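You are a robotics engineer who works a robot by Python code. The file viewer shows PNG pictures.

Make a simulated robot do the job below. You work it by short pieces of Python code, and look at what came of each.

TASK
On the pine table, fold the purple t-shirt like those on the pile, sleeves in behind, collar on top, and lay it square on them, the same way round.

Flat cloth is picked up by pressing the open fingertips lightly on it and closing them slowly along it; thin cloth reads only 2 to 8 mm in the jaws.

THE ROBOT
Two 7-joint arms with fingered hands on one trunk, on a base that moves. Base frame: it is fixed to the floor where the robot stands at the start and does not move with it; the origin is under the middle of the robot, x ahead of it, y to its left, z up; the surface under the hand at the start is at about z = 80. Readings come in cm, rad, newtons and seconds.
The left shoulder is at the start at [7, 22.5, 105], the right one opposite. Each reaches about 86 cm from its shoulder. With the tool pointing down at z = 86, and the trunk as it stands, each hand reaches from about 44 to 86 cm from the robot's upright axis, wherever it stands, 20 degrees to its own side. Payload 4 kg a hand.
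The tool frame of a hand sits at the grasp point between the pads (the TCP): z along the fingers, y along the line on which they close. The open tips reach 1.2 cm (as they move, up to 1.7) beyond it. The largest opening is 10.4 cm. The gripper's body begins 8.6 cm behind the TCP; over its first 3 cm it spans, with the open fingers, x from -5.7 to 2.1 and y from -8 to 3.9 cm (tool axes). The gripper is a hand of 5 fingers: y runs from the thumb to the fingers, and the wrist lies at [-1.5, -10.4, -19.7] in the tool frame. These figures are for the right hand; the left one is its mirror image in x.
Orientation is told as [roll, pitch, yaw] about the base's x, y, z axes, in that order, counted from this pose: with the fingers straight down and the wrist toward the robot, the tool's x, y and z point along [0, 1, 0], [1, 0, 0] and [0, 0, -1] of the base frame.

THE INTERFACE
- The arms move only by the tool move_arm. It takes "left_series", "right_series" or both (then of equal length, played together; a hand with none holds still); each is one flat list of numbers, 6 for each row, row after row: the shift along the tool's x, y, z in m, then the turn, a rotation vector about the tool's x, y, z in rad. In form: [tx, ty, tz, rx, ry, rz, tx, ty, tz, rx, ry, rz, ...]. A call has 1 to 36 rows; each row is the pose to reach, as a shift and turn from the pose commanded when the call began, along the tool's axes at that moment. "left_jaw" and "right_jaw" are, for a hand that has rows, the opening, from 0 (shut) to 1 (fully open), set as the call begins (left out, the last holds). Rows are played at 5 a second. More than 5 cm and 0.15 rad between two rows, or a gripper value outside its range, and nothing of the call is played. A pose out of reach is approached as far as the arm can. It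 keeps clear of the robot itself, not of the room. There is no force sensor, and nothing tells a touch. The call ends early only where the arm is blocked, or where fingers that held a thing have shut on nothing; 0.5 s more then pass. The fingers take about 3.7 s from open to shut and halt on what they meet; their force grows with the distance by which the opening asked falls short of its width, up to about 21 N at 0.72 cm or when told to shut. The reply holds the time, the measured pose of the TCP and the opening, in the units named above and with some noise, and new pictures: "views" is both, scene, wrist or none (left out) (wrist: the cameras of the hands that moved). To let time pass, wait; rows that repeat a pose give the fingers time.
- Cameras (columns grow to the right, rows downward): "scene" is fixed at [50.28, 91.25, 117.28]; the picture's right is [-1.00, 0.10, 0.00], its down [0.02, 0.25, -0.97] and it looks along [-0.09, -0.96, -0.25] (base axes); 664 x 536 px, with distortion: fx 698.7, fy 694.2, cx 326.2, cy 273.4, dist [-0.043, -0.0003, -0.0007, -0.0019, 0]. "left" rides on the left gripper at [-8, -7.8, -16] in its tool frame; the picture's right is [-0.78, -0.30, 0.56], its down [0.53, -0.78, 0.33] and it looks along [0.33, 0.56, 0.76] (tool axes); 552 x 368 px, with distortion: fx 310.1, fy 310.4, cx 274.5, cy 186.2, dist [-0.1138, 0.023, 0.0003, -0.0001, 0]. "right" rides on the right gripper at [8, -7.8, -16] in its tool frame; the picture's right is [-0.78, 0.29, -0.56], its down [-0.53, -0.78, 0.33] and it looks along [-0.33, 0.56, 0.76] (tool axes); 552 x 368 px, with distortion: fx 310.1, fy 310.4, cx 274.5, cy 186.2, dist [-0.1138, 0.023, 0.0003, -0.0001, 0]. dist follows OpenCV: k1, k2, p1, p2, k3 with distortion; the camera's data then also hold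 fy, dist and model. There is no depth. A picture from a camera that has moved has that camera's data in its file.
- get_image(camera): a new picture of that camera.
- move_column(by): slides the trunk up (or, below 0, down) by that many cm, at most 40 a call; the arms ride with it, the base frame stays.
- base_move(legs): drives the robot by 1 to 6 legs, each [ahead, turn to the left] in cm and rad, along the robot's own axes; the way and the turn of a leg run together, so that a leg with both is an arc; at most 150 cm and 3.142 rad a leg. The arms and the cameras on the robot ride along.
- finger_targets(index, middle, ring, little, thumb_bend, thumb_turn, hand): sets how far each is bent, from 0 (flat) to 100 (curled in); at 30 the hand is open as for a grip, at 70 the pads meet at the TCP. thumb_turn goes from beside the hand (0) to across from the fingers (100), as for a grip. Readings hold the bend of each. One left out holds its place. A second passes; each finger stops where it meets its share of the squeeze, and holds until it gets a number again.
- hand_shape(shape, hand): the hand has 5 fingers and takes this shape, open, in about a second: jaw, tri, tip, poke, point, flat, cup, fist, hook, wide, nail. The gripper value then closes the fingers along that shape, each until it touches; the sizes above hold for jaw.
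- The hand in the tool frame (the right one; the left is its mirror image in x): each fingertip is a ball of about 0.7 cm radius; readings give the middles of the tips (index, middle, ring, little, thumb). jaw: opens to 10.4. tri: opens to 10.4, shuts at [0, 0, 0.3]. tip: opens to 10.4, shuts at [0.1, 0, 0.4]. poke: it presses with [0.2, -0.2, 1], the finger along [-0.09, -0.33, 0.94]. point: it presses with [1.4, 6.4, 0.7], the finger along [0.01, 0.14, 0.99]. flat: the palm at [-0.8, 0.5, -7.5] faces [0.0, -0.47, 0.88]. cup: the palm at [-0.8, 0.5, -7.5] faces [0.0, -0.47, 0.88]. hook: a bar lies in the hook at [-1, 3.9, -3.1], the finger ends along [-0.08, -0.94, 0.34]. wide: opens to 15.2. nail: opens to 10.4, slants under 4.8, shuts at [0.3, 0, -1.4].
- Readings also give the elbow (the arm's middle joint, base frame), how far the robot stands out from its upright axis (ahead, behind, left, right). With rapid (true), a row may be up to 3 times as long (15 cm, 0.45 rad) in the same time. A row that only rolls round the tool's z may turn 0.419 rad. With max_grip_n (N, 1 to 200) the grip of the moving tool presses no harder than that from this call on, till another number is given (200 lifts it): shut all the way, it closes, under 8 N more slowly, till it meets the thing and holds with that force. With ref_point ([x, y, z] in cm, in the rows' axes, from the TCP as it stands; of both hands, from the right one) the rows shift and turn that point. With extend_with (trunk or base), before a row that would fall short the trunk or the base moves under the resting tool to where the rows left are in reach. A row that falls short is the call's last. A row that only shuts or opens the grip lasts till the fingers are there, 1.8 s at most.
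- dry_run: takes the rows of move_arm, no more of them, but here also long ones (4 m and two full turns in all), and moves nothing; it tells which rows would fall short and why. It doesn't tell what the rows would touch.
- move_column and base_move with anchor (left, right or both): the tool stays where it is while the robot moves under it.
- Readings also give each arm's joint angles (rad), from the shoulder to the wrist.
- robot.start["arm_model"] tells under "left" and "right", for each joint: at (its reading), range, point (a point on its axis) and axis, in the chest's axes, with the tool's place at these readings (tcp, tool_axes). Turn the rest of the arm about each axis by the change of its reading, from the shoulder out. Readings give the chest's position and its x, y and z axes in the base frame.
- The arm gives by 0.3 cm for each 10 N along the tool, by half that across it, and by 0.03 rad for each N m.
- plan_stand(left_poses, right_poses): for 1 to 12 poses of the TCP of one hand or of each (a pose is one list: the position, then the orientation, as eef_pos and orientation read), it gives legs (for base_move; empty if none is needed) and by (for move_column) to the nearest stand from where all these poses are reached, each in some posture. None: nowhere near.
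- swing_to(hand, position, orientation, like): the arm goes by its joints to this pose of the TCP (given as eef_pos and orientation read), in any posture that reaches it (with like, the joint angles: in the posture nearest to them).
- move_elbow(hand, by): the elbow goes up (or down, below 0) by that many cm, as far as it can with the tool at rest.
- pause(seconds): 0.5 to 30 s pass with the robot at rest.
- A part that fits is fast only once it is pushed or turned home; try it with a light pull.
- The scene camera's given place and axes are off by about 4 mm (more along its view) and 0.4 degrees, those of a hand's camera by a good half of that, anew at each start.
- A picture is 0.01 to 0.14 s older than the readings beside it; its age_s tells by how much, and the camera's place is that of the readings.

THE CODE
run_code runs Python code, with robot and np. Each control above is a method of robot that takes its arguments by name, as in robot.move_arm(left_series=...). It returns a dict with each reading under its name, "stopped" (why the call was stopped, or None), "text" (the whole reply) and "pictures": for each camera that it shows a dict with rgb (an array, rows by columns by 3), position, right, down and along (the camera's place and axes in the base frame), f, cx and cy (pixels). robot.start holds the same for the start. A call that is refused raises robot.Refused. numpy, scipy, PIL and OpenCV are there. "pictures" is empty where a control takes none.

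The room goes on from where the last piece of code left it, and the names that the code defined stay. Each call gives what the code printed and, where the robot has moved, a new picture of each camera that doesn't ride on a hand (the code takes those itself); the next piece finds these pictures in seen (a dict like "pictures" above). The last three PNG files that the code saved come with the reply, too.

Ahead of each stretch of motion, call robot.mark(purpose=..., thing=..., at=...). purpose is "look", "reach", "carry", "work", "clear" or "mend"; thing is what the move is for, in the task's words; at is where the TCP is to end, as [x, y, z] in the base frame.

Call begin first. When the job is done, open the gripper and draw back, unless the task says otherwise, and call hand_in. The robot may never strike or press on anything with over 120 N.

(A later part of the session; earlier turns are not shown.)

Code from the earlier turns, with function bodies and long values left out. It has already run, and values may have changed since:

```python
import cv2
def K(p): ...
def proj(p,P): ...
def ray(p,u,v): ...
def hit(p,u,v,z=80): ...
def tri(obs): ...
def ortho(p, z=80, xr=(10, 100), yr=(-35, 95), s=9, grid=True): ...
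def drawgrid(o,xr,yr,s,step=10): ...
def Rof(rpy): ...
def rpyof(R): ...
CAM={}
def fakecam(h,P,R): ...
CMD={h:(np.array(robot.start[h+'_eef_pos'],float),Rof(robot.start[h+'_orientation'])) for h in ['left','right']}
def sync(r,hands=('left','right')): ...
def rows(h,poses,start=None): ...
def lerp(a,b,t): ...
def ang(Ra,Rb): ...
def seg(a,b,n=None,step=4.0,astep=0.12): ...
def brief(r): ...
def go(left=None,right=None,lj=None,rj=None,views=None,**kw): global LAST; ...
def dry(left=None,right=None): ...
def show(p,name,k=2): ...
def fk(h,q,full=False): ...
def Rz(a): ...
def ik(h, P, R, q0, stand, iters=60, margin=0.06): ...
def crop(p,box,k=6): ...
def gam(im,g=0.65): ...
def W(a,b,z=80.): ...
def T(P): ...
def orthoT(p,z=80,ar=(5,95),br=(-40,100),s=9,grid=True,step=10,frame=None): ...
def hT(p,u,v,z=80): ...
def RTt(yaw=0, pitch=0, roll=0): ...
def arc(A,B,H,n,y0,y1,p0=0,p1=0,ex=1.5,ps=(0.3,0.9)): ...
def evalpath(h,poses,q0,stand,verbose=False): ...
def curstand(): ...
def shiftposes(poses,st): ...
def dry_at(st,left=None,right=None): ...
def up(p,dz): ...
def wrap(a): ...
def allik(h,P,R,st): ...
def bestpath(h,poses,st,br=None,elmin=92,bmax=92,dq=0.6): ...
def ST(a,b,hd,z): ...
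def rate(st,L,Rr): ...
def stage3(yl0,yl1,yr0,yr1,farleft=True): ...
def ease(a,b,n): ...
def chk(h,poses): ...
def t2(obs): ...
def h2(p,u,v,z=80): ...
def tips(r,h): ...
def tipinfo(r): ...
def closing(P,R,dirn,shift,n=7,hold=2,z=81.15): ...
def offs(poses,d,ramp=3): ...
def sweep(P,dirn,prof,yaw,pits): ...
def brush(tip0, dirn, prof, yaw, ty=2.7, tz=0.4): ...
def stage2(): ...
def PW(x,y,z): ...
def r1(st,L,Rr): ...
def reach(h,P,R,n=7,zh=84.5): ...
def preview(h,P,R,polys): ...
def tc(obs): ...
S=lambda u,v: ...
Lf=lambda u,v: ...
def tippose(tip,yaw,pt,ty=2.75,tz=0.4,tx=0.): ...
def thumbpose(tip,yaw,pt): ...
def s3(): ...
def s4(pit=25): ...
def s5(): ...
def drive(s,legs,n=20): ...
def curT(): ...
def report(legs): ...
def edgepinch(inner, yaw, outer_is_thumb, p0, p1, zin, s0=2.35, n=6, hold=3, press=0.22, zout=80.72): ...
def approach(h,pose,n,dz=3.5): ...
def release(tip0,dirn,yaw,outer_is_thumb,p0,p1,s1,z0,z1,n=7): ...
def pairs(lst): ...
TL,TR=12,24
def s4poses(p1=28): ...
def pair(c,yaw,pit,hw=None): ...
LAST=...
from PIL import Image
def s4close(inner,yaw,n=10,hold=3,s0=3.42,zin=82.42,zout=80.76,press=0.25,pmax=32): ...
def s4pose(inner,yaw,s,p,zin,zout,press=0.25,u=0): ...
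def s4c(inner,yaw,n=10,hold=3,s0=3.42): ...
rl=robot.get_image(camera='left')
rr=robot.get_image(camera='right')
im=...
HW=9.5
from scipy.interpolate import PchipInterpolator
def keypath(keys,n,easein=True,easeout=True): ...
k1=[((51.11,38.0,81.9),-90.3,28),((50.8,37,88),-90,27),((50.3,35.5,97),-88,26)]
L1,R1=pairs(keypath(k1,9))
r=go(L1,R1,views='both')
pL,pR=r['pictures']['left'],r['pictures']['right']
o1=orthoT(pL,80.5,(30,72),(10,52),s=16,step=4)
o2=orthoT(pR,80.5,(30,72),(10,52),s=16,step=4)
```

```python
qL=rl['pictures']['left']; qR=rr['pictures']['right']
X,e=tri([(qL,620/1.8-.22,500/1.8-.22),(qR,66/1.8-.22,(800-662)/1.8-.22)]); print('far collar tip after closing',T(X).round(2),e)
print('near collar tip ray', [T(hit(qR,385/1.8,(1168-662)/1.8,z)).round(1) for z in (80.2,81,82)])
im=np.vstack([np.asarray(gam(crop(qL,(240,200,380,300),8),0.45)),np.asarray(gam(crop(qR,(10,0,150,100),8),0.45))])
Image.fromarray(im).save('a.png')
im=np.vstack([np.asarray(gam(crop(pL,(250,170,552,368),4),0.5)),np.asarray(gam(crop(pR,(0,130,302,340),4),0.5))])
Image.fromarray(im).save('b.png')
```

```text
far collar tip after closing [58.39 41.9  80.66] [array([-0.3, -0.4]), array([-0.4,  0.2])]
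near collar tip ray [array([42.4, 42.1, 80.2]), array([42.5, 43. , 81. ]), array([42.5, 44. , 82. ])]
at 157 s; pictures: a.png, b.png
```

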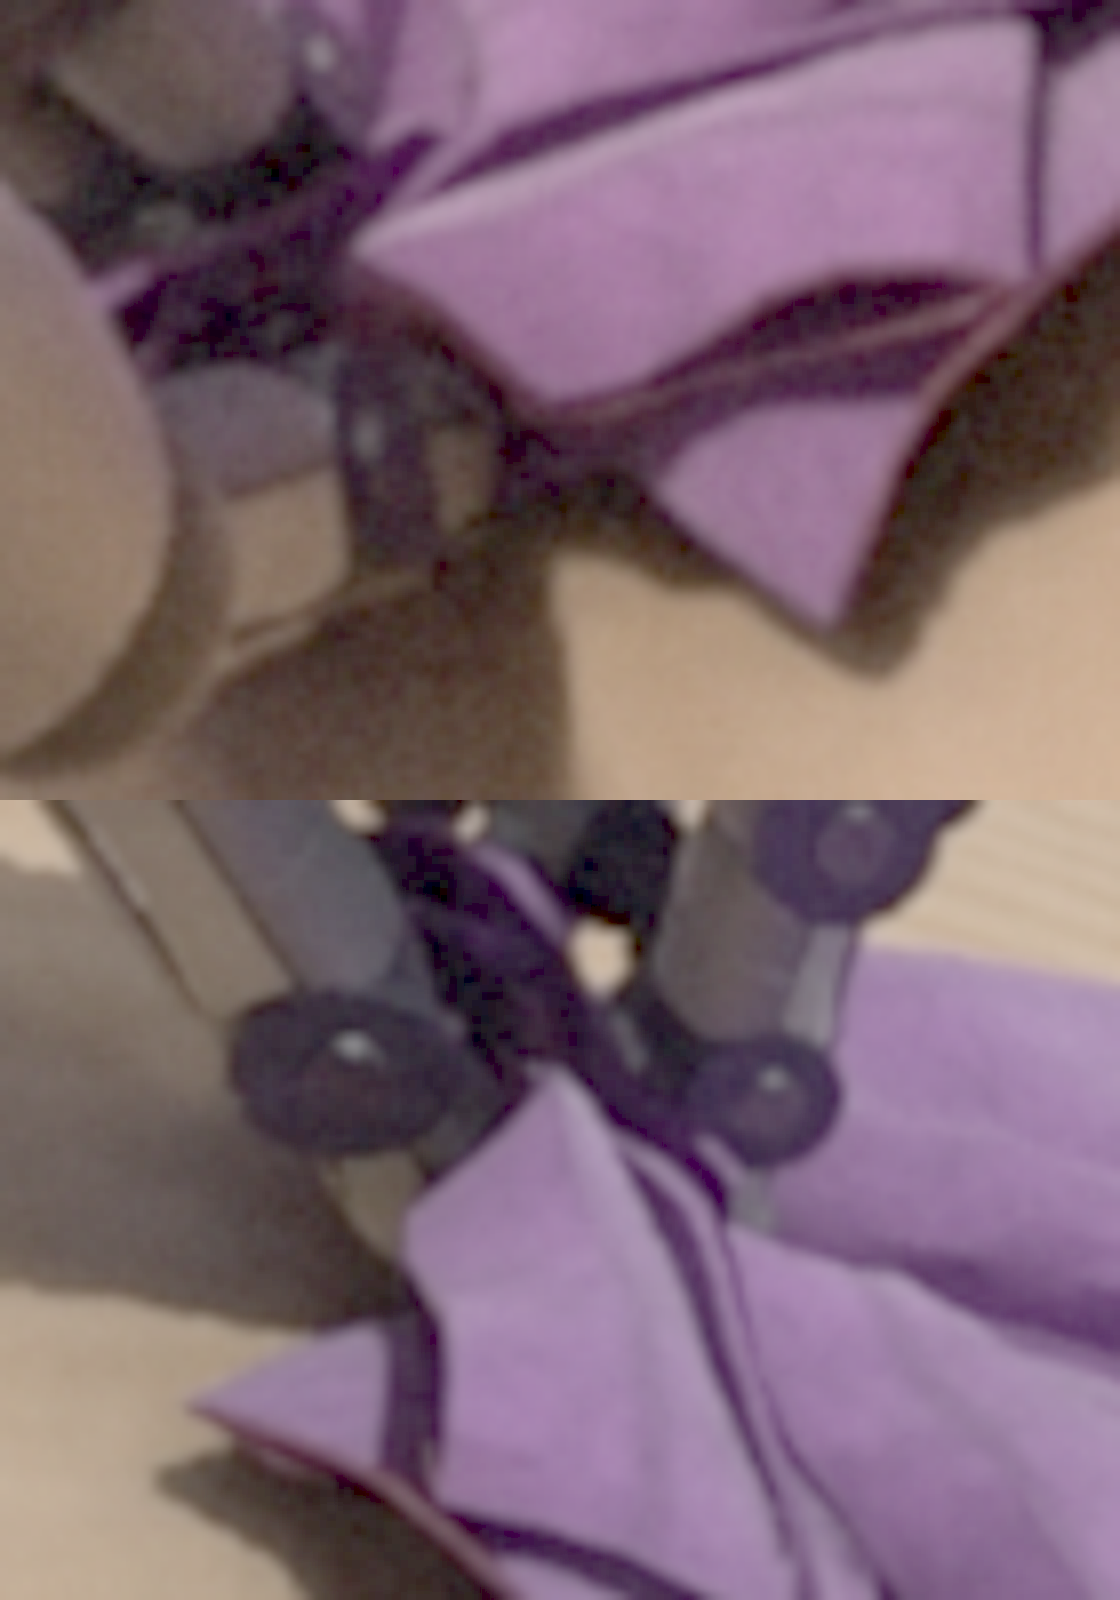

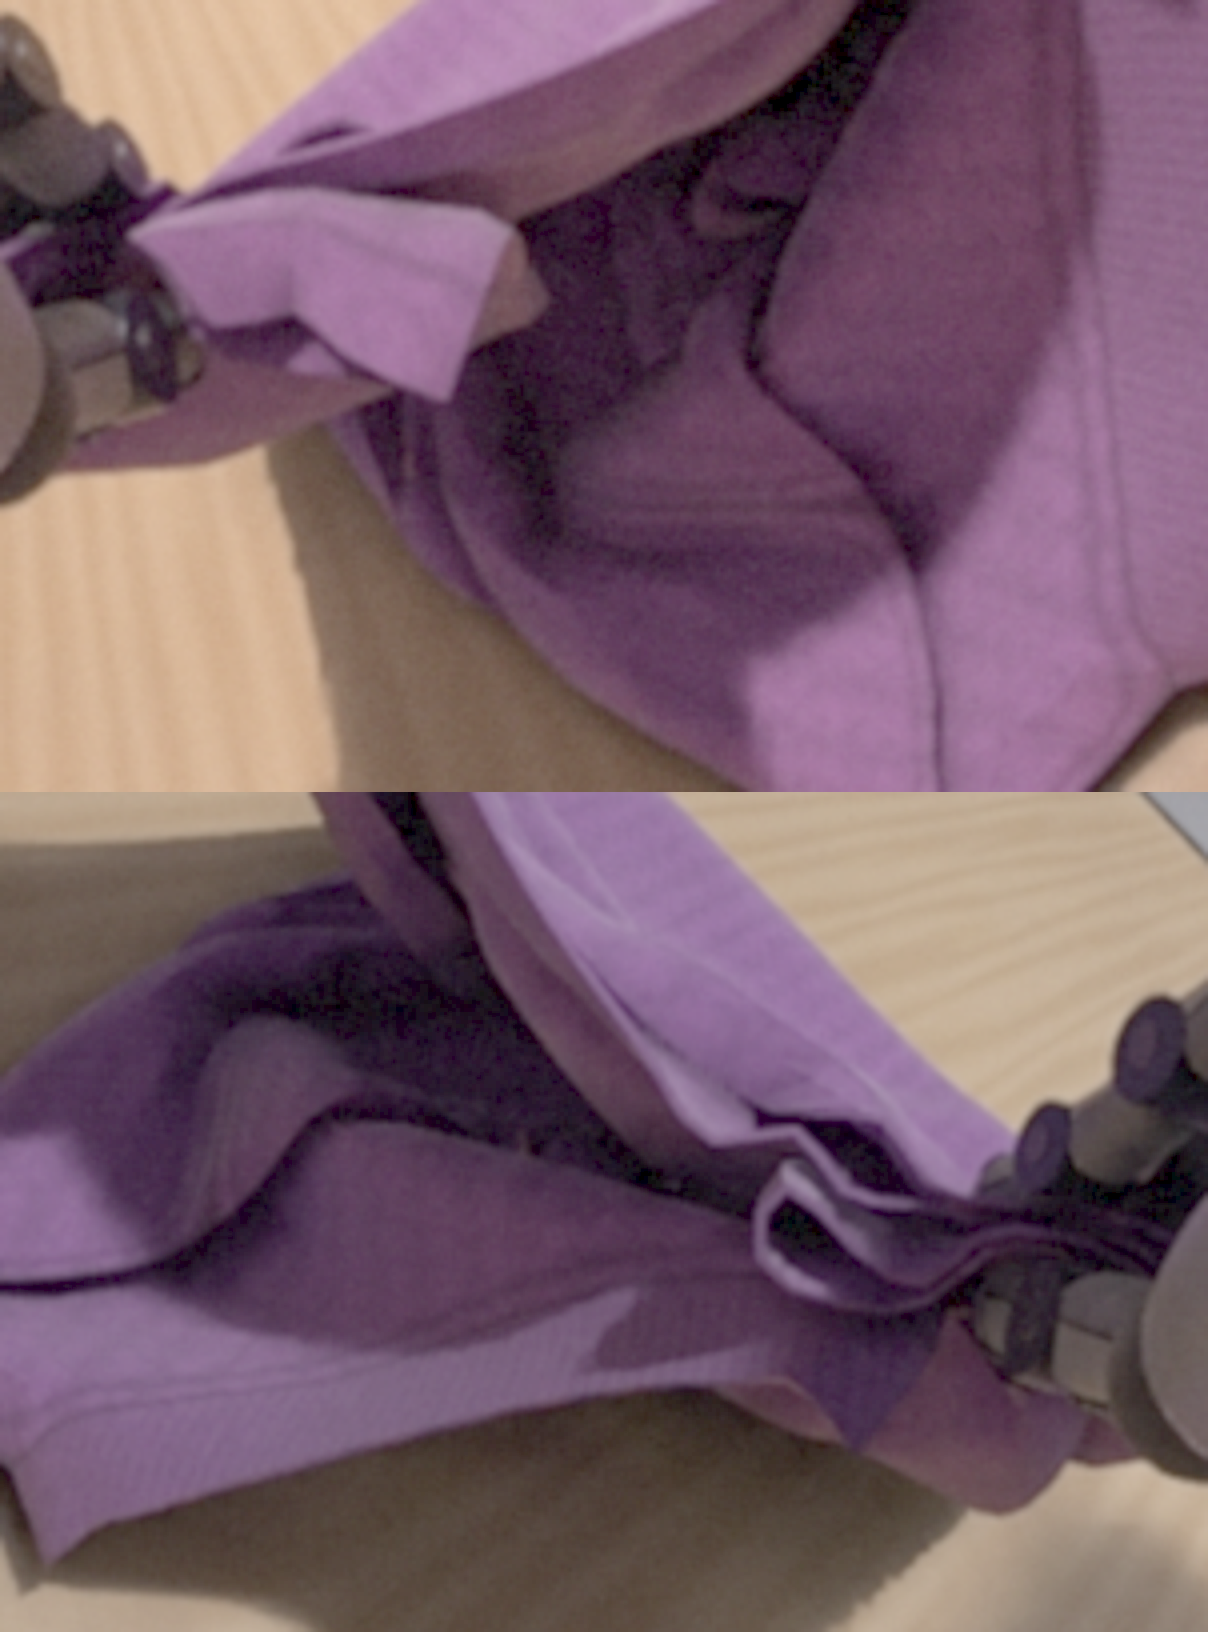

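```python
X,e=tri([(pL,250+1165/4,170+680/4),(pR,2,297)]); print('collar base corner',T(X).round(2),e)
X,e=tri([(pL,250+752/4,170+350/4),(pR,335/4,130+(1108-792)/4)]); print('flap bend',T(X).round(2),e)
X,e=tri([(pL,250+915/4,170+570/4),(pR,160/4,130+(1268-792)/4)]); print('flap edge at shadow',T(X).round(2),e)
X,e=tri([(pL,250+750/4,170+660/4),(pR,70/4,130+(1135-792)/4)]); print('shadow corner on flap',T(X).round(2),e)
X,e=tri([(pL,250+1075/4,170+260/4),(pR,632/4,130+(1290-792)/4)]); print('shadow tip on collar',T(X).round(2),e)
print('collar tip',[T(hit(pR,50/4,130+(1565-792)/4,z)).round(1) for z in (80.2,81,82,83)])
print('tip shadow',T(hit(pR,25/4,130+(1590-792)/4,80)).round(1))
X,e=tri([(qL,286.9,255),(qR,52.5,33.7)]); Pq=W(60.61,37.83,82.07); Rq=Rof([0.003,-0.492,-1.593]); print('thumb joint disc in tool',(Rq.T@(X-Pq)).round(2),T(X).round(2),e)
```

```text
collar base corner [50.65 42.36 82.17] [array([1.4, 1.6]), array([ 1.7, -1. ])]
flap bend [52.48 35.86 86.79] [array([1.5, 1.8]), array([ 1.8, -1.3])]
flap edge at shadow [52.58 38.57 82.59] [array([-0.4, -0.5]), array([-0.5,  0.4])]
shadow corner on flap [56.08 38.32 82.6 ] [array([0.1, 0.1]), array([ 0.2, -0.1])]
shadow tip on collar [46.47 35.94 86.92] [array([-12. , -25.7]), array([-24.5,  10. ])]
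collar tip [array([49.1, 42.3, 80.2]), array([48.9, 42.6, 81. ]), array([48.7, 42.9, 82. ]), array([48.4, 43.2, 83. ])]
tip shadow [49.  42.8 80. ]
thumb joint disc in tool [-1.06 -1.8  -1.74] [60.08 40.41 82.75] [array([1.3, 1.9]), array([ 1.7, -1.2])]
at 157 s; pictures: none, as the robot has not moved
```

```python
tgt=(W(57.2,37.3,89.0),RTt(-90,24))
fc=fakecam('left',*tgt)
for q in [(56,42,81),(52,42.5,82),(49,42.5,80.5),(58,39,81)]: print(q,proj(fc,W(*q)).round(0))
L=ease(CMD['left'],tgt,6); print(chk('left',L), np.linalg.norm(tgt[0]-CMD['right'][0]))
print(dry_at(curstand(),L,None))
robot.mark(purpose='mend',thing='purple t-shirt (far shoulder slipped out of the left pinch)',at=[float(x) for x in W(55.5,38,83)])
r=go(L,None,views='both'); tipinfo(r)
pL=r['pictures']['left']; pR=robot.get_image(camera='right')['pictures']['right']; pS=r['pictures']['scene']
Image.fromarray(np.vstack([np.asarray(gam(cv2.resize(pL['rgb'],None,fx=2,fy=2,interpolation=cv2.INTER_CUBIC),0.55)),np.asarray(gam(cv2.resize(pR['rgb'],None,fx=2,fy=2,interpolation=cv2.INTER_CUBIC),0.55))])).save('b.png')
```

```text
(56, 42, 81) [[378. 355.]]
(52, 42.5, 82) [[435. 332.]]
(49, 42.5, 80.5) [[493. 319.]]
(58, 39, 81) [[341. 324.]]
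(np.float64(1.64), np.float64(0.034)) 18.366101932893354
every row is in reach
t 162.4 stopped None
  left [49.13, 47.45, 88.91] [0.0, -0.417, -1.381] w 0.0 q [0.654, 0.387, -0.571, 1.44, 1.337, -0.993, -0.785] elb [23.6, 84.2, 96.5] | err [ 0.02  0.01 -0.09]
  right [33.47, 42.18, 96.89] [-0.007, -0.454, -0.927] w 0.0 q [1.777, -0.03, -2.063, 1.957, 1.073, -2.021, 2.641] elb [22.7, 29.1, 125.8] | err [ 0.05 -0.07 -0.11]
  base [-10.85, 57.59, -0.236] chest [-10.82, 57.67, 120.03]
left T [57.22 37.3  88.91] tips [[56.77, 36.54, 88.71], [58.33, 36.57, 88.64], [57.15, 38.25, 88.2]] tool [[-0.45, 0.62, 0.49], [1.11, 0.56, 0.54], [-0.07, -1.15, 0.27]] [68.0, 70.0, 72.0, 72.0, 68.0, 100.0]
right T [40.84 35.09 96.89] tips [[41.77, 35.09, 96.58], [39.94, 34.14, 96.57], [40.46, 36.04, 95.97]] tool [[0.84, 0.23, 0.45], [-1.22, 0.27, 0.5], [0.07, -1.32, 0.38]] [69.0, 70.0, 71.0, 72.0, 67.0, 100.0]
at 163 s; pictures: scene, b.png
```

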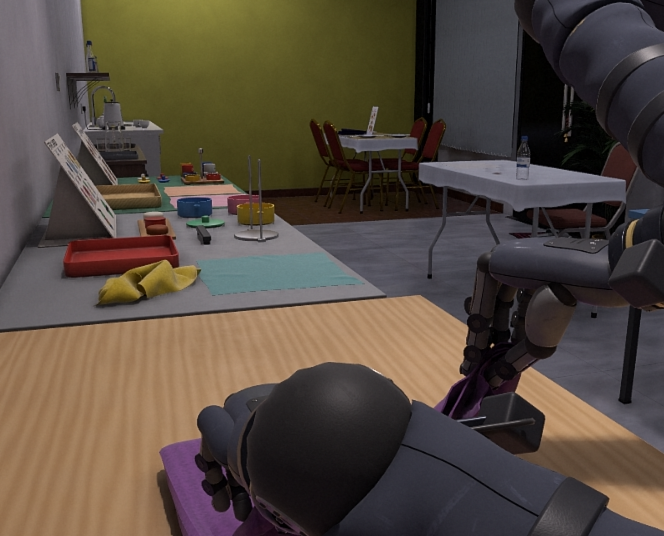

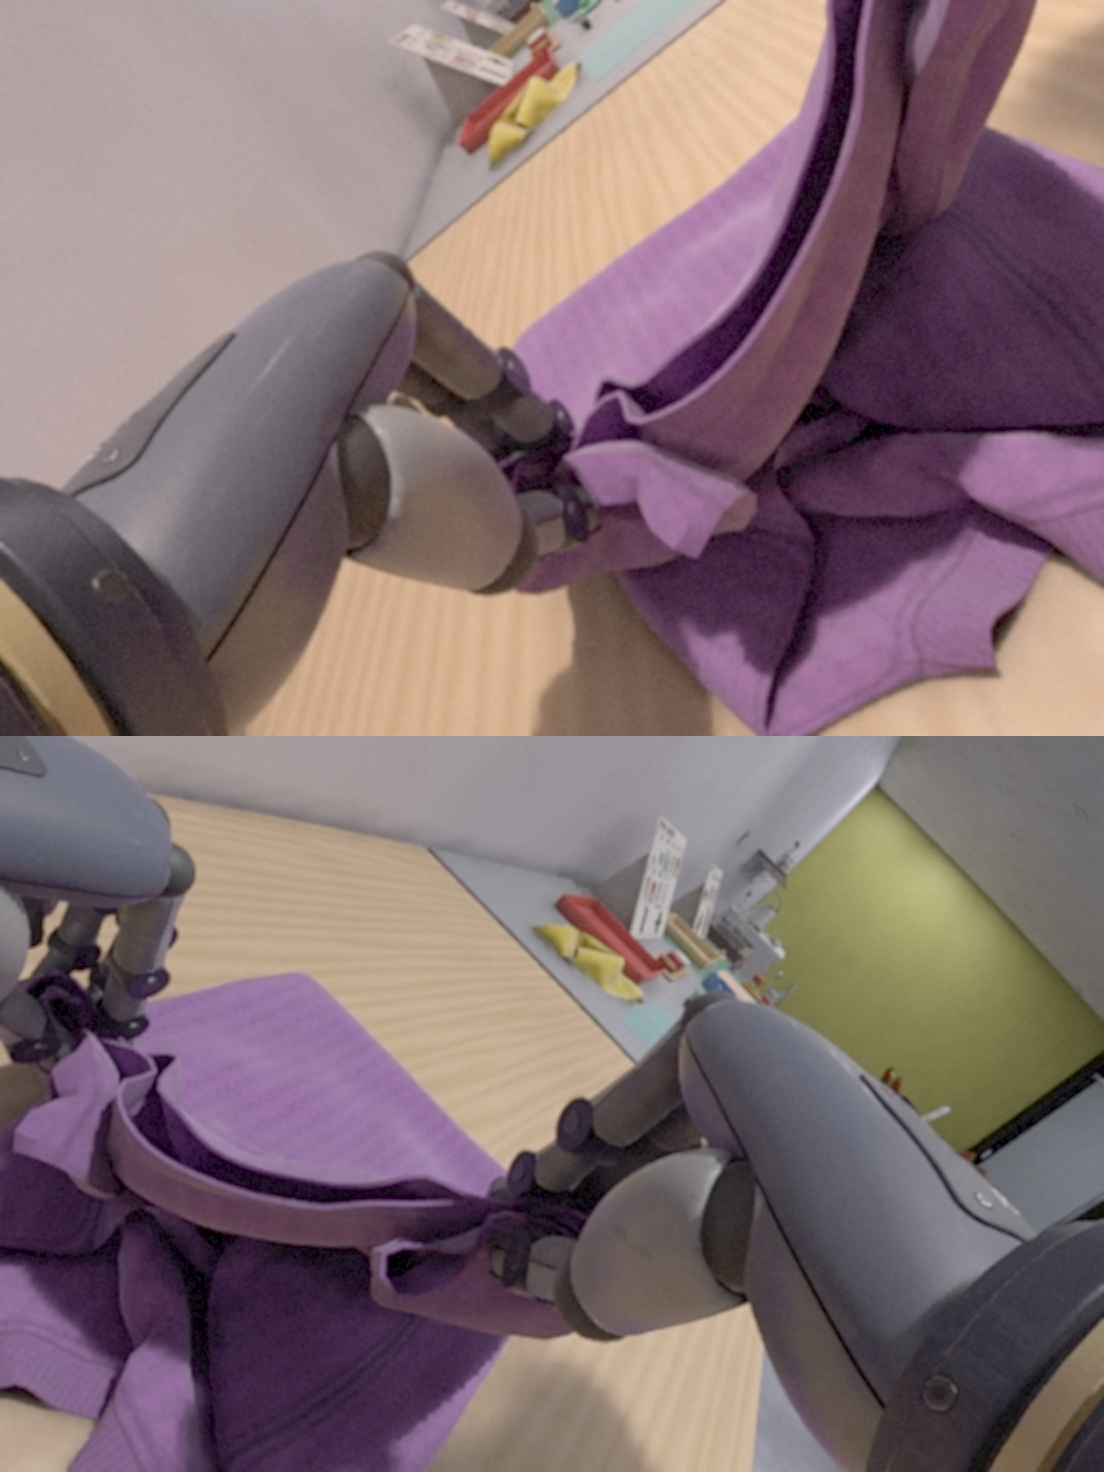

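```python
pL19,pR19=pL,pR
o1=orthoT(pL,81,(24,72),(10,56),s=14,step=4); o2=orthoT(pR,81,(24,72),(10,56),s=14,step=4)
Image.fromarray(np.hstack([np.asarray(gam(o1)),np.asarray(gam(o2))])).save('a.png')
import linecache
ks=sorted([k for k in linecache.cache if k.startswith('code')],key=lambda k:int(k[4:]))
print(ks)
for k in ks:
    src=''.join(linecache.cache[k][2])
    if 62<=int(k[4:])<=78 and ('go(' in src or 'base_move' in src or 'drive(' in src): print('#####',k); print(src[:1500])
```

```text
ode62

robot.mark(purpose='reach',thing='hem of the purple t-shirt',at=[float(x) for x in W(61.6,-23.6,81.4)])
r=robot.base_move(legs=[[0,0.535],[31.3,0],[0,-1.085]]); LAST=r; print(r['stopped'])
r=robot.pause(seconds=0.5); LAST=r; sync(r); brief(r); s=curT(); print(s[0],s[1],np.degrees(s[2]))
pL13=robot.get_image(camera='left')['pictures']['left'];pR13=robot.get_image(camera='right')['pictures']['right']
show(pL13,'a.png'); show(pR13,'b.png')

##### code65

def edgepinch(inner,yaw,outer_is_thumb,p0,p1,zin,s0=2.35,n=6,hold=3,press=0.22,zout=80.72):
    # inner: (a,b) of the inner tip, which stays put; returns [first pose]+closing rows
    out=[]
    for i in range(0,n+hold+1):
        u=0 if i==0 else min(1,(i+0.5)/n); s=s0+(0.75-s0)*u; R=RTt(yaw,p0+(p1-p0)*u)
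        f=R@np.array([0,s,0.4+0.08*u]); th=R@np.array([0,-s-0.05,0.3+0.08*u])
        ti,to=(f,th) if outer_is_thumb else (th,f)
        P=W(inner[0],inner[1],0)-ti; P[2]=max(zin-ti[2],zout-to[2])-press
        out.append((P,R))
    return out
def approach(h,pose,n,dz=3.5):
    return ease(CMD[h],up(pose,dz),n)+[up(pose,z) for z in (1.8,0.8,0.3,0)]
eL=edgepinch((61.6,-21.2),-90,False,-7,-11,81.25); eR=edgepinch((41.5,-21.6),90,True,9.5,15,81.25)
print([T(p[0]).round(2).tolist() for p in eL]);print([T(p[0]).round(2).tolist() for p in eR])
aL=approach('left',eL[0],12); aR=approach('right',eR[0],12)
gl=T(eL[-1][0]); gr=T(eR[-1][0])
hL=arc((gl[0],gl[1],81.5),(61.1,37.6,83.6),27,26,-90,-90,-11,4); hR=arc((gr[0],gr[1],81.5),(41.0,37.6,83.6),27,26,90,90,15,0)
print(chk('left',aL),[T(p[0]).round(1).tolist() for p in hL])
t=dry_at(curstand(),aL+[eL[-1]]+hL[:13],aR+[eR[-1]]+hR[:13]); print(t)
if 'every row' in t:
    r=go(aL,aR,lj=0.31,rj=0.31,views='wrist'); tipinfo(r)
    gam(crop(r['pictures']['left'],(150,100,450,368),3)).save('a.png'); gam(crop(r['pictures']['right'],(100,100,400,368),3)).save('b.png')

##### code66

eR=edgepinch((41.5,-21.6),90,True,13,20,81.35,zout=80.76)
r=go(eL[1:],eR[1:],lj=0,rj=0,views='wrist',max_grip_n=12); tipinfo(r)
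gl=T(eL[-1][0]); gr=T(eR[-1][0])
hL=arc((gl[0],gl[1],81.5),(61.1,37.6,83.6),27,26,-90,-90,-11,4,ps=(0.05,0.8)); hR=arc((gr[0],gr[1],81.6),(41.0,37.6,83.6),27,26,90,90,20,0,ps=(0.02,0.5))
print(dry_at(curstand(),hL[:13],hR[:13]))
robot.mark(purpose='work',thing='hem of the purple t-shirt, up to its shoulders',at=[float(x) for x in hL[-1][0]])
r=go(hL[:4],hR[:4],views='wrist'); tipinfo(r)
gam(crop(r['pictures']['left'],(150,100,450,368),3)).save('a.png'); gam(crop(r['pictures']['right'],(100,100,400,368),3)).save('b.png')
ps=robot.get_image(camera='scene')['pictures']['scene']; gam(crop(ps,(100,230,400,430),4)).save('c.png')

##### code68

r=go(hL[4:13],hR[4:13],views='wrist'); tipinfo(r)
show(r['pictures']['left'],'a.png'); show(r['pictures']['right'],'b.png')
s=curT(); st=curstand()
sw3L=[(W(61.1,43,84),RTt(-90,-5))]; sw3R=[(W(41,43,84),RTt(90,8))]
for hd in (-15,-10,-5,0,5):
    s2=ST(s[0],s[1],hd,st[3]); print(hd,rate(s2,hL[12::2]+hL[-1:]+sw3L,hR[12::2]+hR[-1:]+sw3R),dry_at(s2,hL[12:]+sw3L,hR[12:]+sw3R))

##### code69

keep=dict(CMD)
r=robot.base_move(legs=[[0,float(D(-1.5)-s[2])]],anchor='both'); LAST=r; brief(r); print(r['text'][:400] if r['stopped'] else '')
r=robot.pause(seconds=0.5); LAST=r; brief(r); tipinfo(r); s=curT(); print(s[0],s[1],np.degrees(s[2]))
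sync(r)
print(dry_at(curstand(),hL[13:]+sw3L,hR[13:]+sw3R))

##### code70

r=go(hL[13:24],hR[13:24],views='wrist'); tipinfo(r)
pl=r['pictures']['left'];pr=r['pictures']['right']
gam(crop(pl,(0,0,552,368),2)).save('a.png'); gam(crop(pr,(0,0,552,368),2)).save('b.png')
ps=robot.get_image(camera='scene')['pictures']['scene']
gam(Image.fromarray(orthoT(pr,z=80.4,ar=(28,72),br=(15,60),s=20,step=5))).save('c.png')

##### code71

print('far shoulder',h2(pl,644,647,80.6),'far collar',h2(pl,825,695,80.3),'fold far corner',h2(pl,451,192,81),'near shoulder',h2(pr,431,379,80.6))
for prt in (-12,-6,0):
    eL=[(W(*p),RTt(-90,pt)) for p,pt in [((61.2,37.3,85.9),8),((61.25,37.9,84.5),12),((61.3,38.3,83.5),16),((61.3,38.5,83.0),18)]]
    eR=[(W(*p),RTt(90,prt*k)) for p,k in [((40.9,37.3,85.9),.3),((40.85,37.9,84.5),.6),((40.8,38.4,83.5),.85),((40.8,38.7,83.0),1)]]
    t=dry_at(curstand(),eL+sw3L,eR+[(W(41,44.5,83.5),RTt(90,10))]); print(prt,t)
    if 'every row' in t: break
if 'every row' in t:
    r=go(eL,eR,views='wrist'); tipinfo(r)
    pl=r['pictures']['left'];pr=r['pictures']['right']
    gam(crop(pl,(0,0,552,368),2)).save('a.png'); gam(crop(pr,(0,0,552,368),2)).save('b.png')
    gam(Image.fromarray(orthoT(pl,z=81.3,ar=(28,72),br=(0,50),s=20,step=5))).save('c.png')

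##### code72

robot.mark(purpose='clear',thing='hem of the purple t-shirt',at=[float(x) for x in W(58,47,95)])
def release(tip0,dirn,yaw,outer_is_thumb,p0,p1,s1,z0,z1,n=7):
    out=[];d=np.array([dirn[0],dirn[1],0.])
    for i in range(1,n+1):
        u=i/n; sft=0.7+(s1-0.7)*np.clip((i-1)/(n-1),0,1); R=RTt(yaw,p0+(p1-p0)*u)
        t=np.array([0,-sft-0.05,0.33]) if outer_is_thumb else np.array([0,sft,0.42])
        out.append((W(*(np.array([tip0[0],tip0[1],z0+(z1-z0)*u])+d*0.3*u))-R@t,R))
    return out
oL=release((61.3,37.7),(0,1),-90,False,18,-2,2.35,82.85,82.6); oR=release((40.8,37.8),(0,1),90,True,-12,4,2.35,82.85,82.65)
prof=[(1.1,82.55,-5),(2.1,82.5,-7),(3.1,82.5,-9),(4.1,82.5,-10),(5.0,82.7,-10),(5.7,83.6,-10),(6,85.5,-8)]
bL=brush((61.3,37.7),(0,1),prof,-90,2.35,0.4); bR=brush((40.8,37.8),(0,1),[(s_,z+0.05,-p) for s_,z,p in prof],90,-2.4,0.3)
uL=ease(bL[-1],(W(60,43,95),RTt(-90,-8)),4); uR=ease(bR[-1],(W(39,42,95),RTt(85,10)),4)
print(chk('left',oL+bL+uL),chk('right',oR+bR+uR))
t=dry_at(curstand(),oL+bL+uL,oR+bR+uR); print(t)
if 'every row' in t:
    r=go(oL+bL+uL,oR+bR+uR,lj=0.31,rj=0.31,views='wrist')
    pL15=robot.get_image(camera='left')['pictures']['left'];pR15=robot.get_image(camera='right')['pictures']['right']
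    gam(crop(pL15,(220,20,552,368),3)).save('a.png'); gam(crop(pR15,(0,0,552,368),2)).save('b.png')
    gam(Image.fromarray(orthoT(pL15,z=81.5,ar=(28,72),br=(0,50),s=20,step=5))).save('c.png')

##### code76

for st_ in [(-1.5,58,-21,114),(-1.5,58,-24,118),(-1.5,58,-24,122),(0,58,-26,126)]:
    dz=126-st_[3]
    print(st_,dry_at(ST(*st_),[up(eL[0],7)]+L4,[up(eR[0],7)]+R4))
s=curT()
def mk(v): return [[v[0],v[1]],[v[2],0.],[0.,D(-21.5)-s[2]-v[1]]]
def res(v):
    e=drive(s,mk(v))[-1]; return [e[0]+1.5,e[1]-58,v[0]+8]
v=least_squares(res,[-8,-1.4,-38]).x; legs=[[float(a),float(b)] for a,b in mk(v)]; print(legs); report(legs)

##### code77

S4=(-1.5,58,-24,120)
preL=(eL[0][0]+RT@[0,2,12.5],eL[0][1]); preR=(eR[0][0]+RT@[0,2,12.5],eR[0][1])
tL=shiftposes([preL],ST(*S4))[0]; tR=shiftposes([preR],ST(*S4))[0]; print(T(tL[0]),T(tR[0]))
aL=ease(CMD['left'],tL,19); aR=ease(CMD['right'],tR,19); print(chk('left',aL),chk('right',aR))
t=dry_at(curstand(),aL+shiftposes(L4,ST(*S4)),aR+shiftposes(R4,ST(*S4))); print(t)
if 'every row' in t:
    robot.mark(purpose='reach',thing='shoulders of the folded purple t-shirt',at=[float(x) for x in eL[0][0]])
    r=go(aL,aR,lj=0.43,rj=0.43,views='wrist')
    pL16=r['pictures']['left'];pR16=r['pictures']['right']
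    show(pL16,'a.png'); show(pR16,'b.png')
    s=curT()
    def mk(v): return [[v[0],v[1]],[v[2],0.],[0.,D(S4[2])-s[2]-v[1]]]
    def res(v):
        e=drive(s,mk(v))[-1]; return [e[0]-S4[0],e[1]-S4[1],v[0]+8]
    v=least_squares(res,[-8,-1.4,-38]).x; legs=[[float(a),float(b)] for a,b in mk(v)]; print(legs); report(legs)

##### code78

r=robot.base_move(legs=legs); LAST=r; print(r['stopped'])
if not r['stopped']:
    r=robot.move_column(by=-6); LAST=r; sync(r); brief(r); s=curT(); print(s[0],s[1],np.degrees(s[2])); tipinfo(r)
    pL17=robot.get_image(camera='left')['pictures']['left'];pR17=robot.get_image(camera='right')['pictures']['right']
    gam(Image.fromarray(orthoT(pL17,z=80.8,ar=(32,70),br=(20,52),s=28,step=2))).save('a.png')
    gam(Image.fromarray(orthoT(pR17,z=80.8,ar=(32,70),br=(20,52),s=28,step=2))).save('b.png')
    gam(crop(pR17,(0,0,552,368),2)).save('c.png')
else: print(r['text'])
at 163 s; pictures: a.png
```

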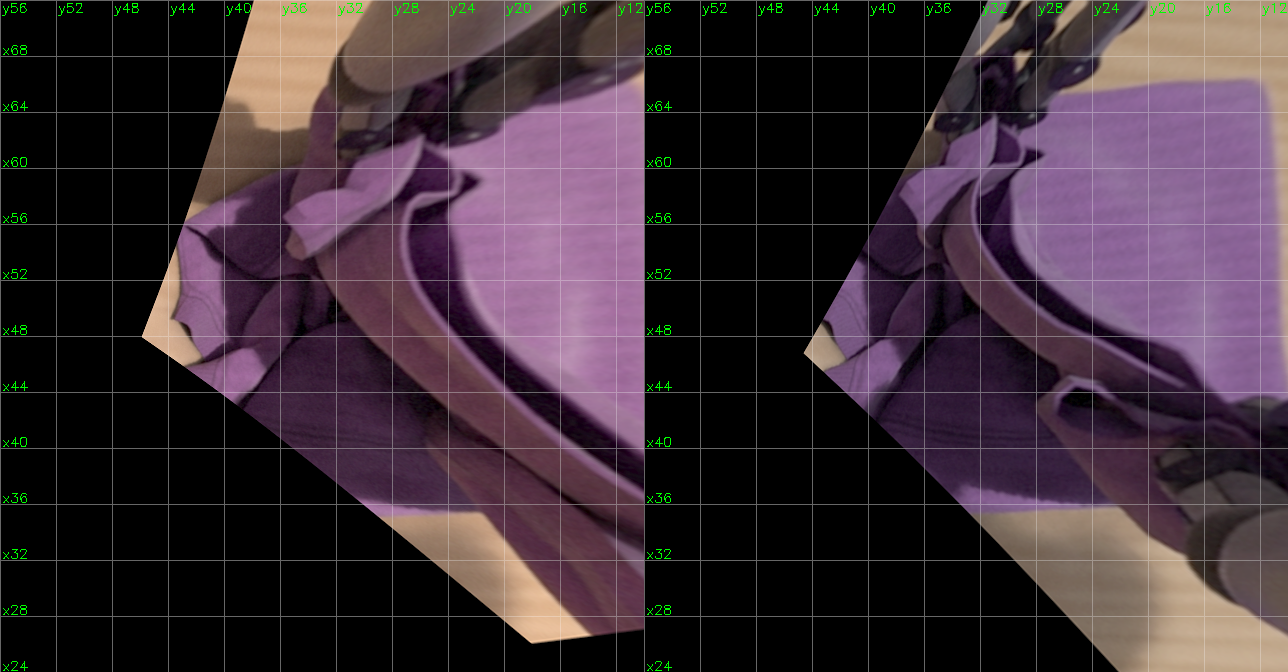

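```python
import time
def gaps(r):
    for h in ['left','right']:
        t=np.array(r[h+'_fingertips']); print(h,'gap idx/mid',(np.linalg.norm(t[:2]-t[4],axis=1)-1.4).round(2),'w',r[h+'_grip_width'])
def both(r=None,k=2,g=0.55,name='b.png'):
    global pL,pR
    P=r['pictures'] if r else {}
    pL=P['left'] if 'left' in P else robot.get_image(camera='left')['pictures']['left']
    pR=P['right'] if 'right' in P else robot.get_image(camera='right')['pictures']['right']
    Image.fromarray(np.vstack([np.asarray(gam(cv2.resize(p['rgb'],None,fx=k,fy=k,interpolation=cv2.INTER_CUBIC),g)) for p in (pL,pR)])).save(name)
def ortho2(z=80.6,ar=(28,68),br=(26,52),s=20,step=2,name='a.png',frame=None):
    Image.fromarray(np.hstack([np.asarray(gam(orthoT(p,z,ar,br,s=s,step=step,frame=frame),0.6)) for p in (pL,pR)])).save(name)
tl=(W(55.3,37.5,81.9),RTt(-86,24)); tr=(W(40.0,36.5,92.0),RTt(-62,24))
L=ease(CMD['left'],up(tl,2.0),4)+[up(tl,z) for z in (0.9,0.3,0)]; Rr=ease(CMD['right'],tr,7)
print(chk('left',L),chk('right',Rr),[round(float(np.linalg.norm(a[0]-b[0])),1) for a,b in zip(L,Rr)])
t=dry_at(curstand(),L,Rr); print(t)
if 'every row' in t:
    r=go(L,Rr,views='wrist'); tipinfo(r); gaps(r); both(r); ortho2()
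```

```text
(np.float64(1.53), np.float64(0.02)) (np.float64(0.87), np.float64(0.008)) [18.3, 18.3, 18.3, 18.2, 18.4, 18.4, 18.4]
every row is in reach
t 168.2 stopped None
  left [47.22, 47.22, 82.35] [0.002, -0.424, -1.312] w 0.0 q [0.518, 0.368, -0.586, 1.433, 1.276, -0.845, -0.826] elb [20.3, 84.4, 93.7] | err [ 0.01 -0.06  0.45]
  right [32.37, 43.43, 91.96] [0.002, -0.421, -0.894] w 0.0 q [1.653, -0.054, -2.108, 1.936, 0.976, -2.002, 2.681] elb [23.3, 29.7, 121.7] | err [-0.01  0.02 -0.04]
  base [-10.86, 57.59, -0.236] chest [-10.94, 57.71, 120.01]
left T [55.3  37.44 82.35] tips [[54.9, 36.64, 82.16], [56.47, 36.91, 82.06], [55.16, 38.37, 81.63]] tool [[-0.45, 0.62, 0.49], [1.13, 0.43, 0.52], [-0.07, -1.15, 0.27]] [68.0, 70.0, 72.0, 72.0, 68.0, 100.0]
right T [40.   36.53 91.96] tips [[40.93, 36.57, 91.64], [39.13, 35.56, 91.61], [39.57, 37.49, 91.07]] tool [[0.84, 0.23, 0.45], [-1.22, 0.27, 0.5], [0.07, -1.32, 0.38]] [69.0, 70.0, 71.0, 72.0, 67.0, 100.0]
left gap idx/mid [0.42 0.6 ] w 0.0
right gap idx/mid [0.33 0.65] w 0.0
at 168 s; pictures: scene, b.png, a.png
```

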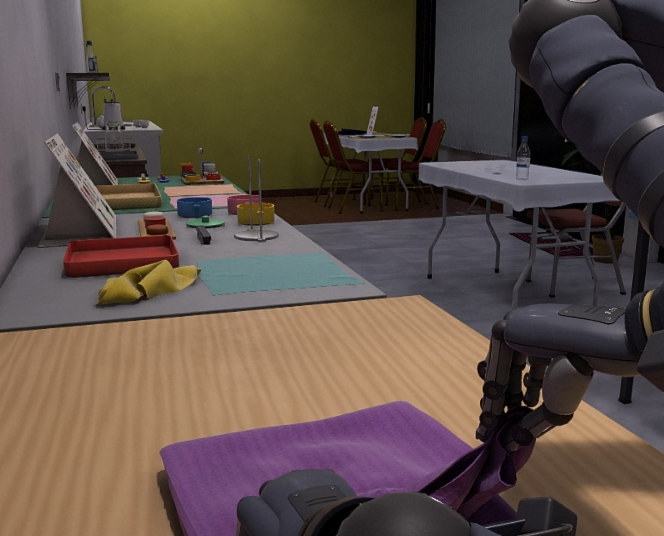

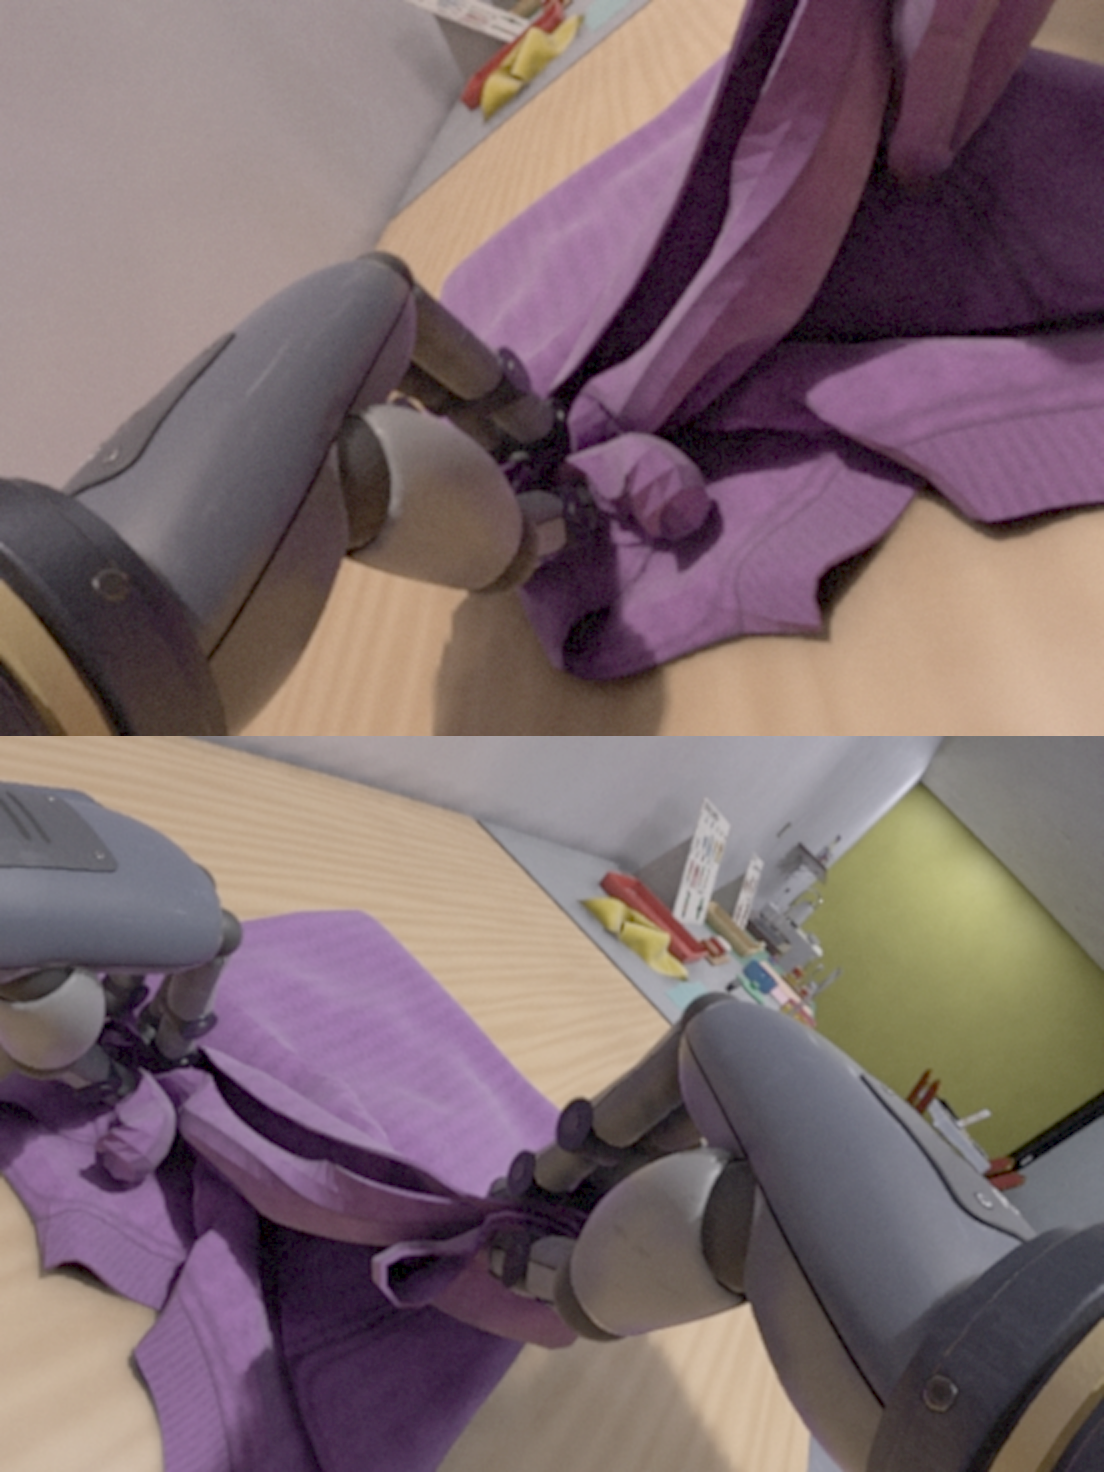

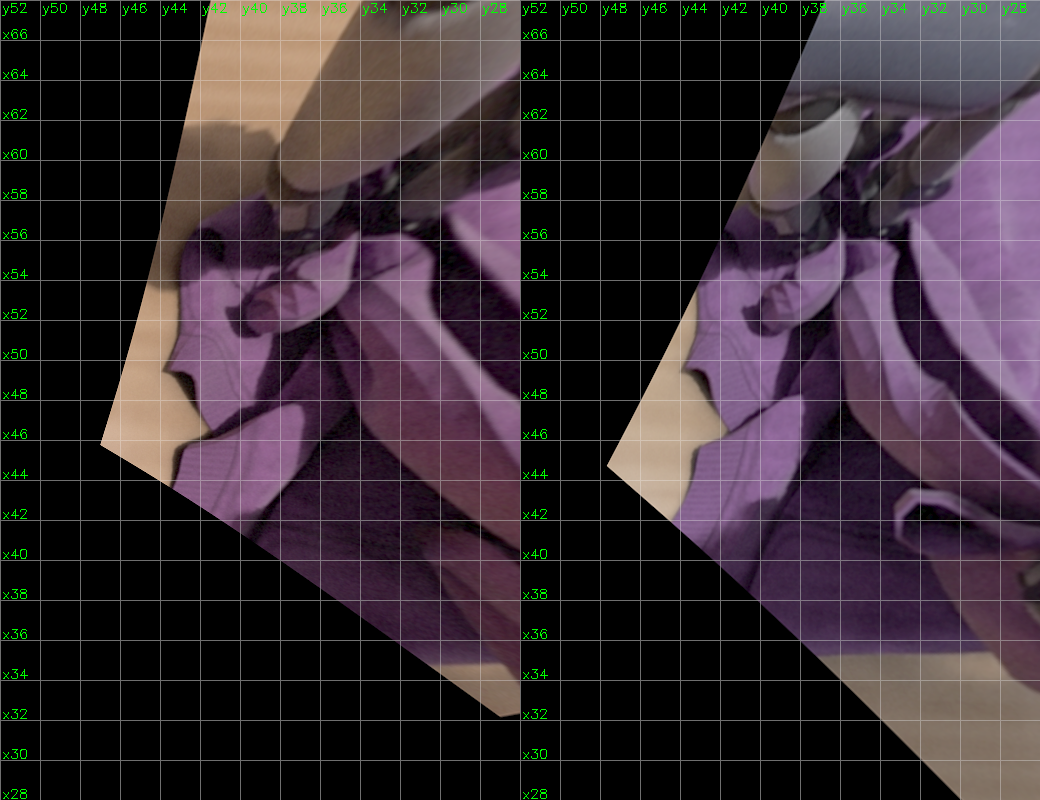

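```python
l0=(W(55.3,37.45,82.08),RTt(-86,24)); l1=(W(59.3,38.0,82.05),RTt(-103,24))
L=[l0]+ease(l0,l1,8); Rr=ease(CMD['right'],(W(40.6,37.6,87.5),RTt(-62,22)),9)
print(chk('left',L),chk('right',Rr),[round(float(np.linalg.norm(a[0]-b[0])),1) for a,b in zip(L,Rr)])
def campos(h,p): return p[0]+p[1]@CAM[h]['pos']
print([round(float(np.linalg.norm(campos('left',a)-campos('right',b))),1) for a,b in zip(L,Rr)])
t=dry_at(curstand(),L,Rr); print(t)
if 'every row' in t:
    r=go(L,Rr,views='wrist'); tipinfo(r); gaps(r); both(r); ortho2()
```

```text
(np.float64(0.59), np.float64(0.043)) (np.float64(0.61), np.float64(0.005)) [18.0, 18.0, 18.1, 18.3, 18.5, 18.8, 19.0, 19.3, 19.5]
[11.2, 11.2, 11.3, 11.5, 12.0, 12.5, 13.1, 13.7, 14.3]
every row is in reach
t 174.2 stopped None
  left [50.91, 48.41, 82.35] [0.0, -0.429, -1.611] w 0.0 q [0.749, 0.278, -0.562, 0.962, 1.595, -1.154, -1.351] elb [25.6, 80.2, 98.2] | err [-0.13 -0.12  0.3 ]
  right [32.78, 44.5, 87.47] [0.0, -0.386, -0.895] w 0.0 q [1.475, -0.047, -2.096, 1.826, 0.826, -2.011, 2.62] elb [23.0, 29.5, 116.3] | err [ 0.02 -0.1  -0.03]
  base [-10.85, 57.59, -0.236] chest [-10.95, 57.67, 120.46]
left T [59.15 37.91 82.35] tips [[58.53, 37.27, 82.16], [60.11, 37.06, 82.06], [59.2, 38.78, 81.66]] tool [[-0.45, 0.62, 0.49], [1.13, 0.43, 0.52], [-0.15, -1.07, 0.27]] [68.0, 70.0, 72.0, 72.0, 68.0, 100.0]
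right T [40.6  37.5  87.47] tips [[41.52, 37.55, 87.14], [39.73, 36.54, 87.11], [40.16, 38.49, 86.62]] tool [[0.84, 0.23, 0.45], [-1.22, 0.27, 0.5], [0.07, -1.32, 0.38]] [69.0, 70.0, 71.0, 72.0, 67.0, 100.0]
left gap idx/mid [0.33 0.59] w 0.0
right gap idx/mid [0.33 0.65] w 0.0
at 174 s; pictures: scene, b.png, a.png
```

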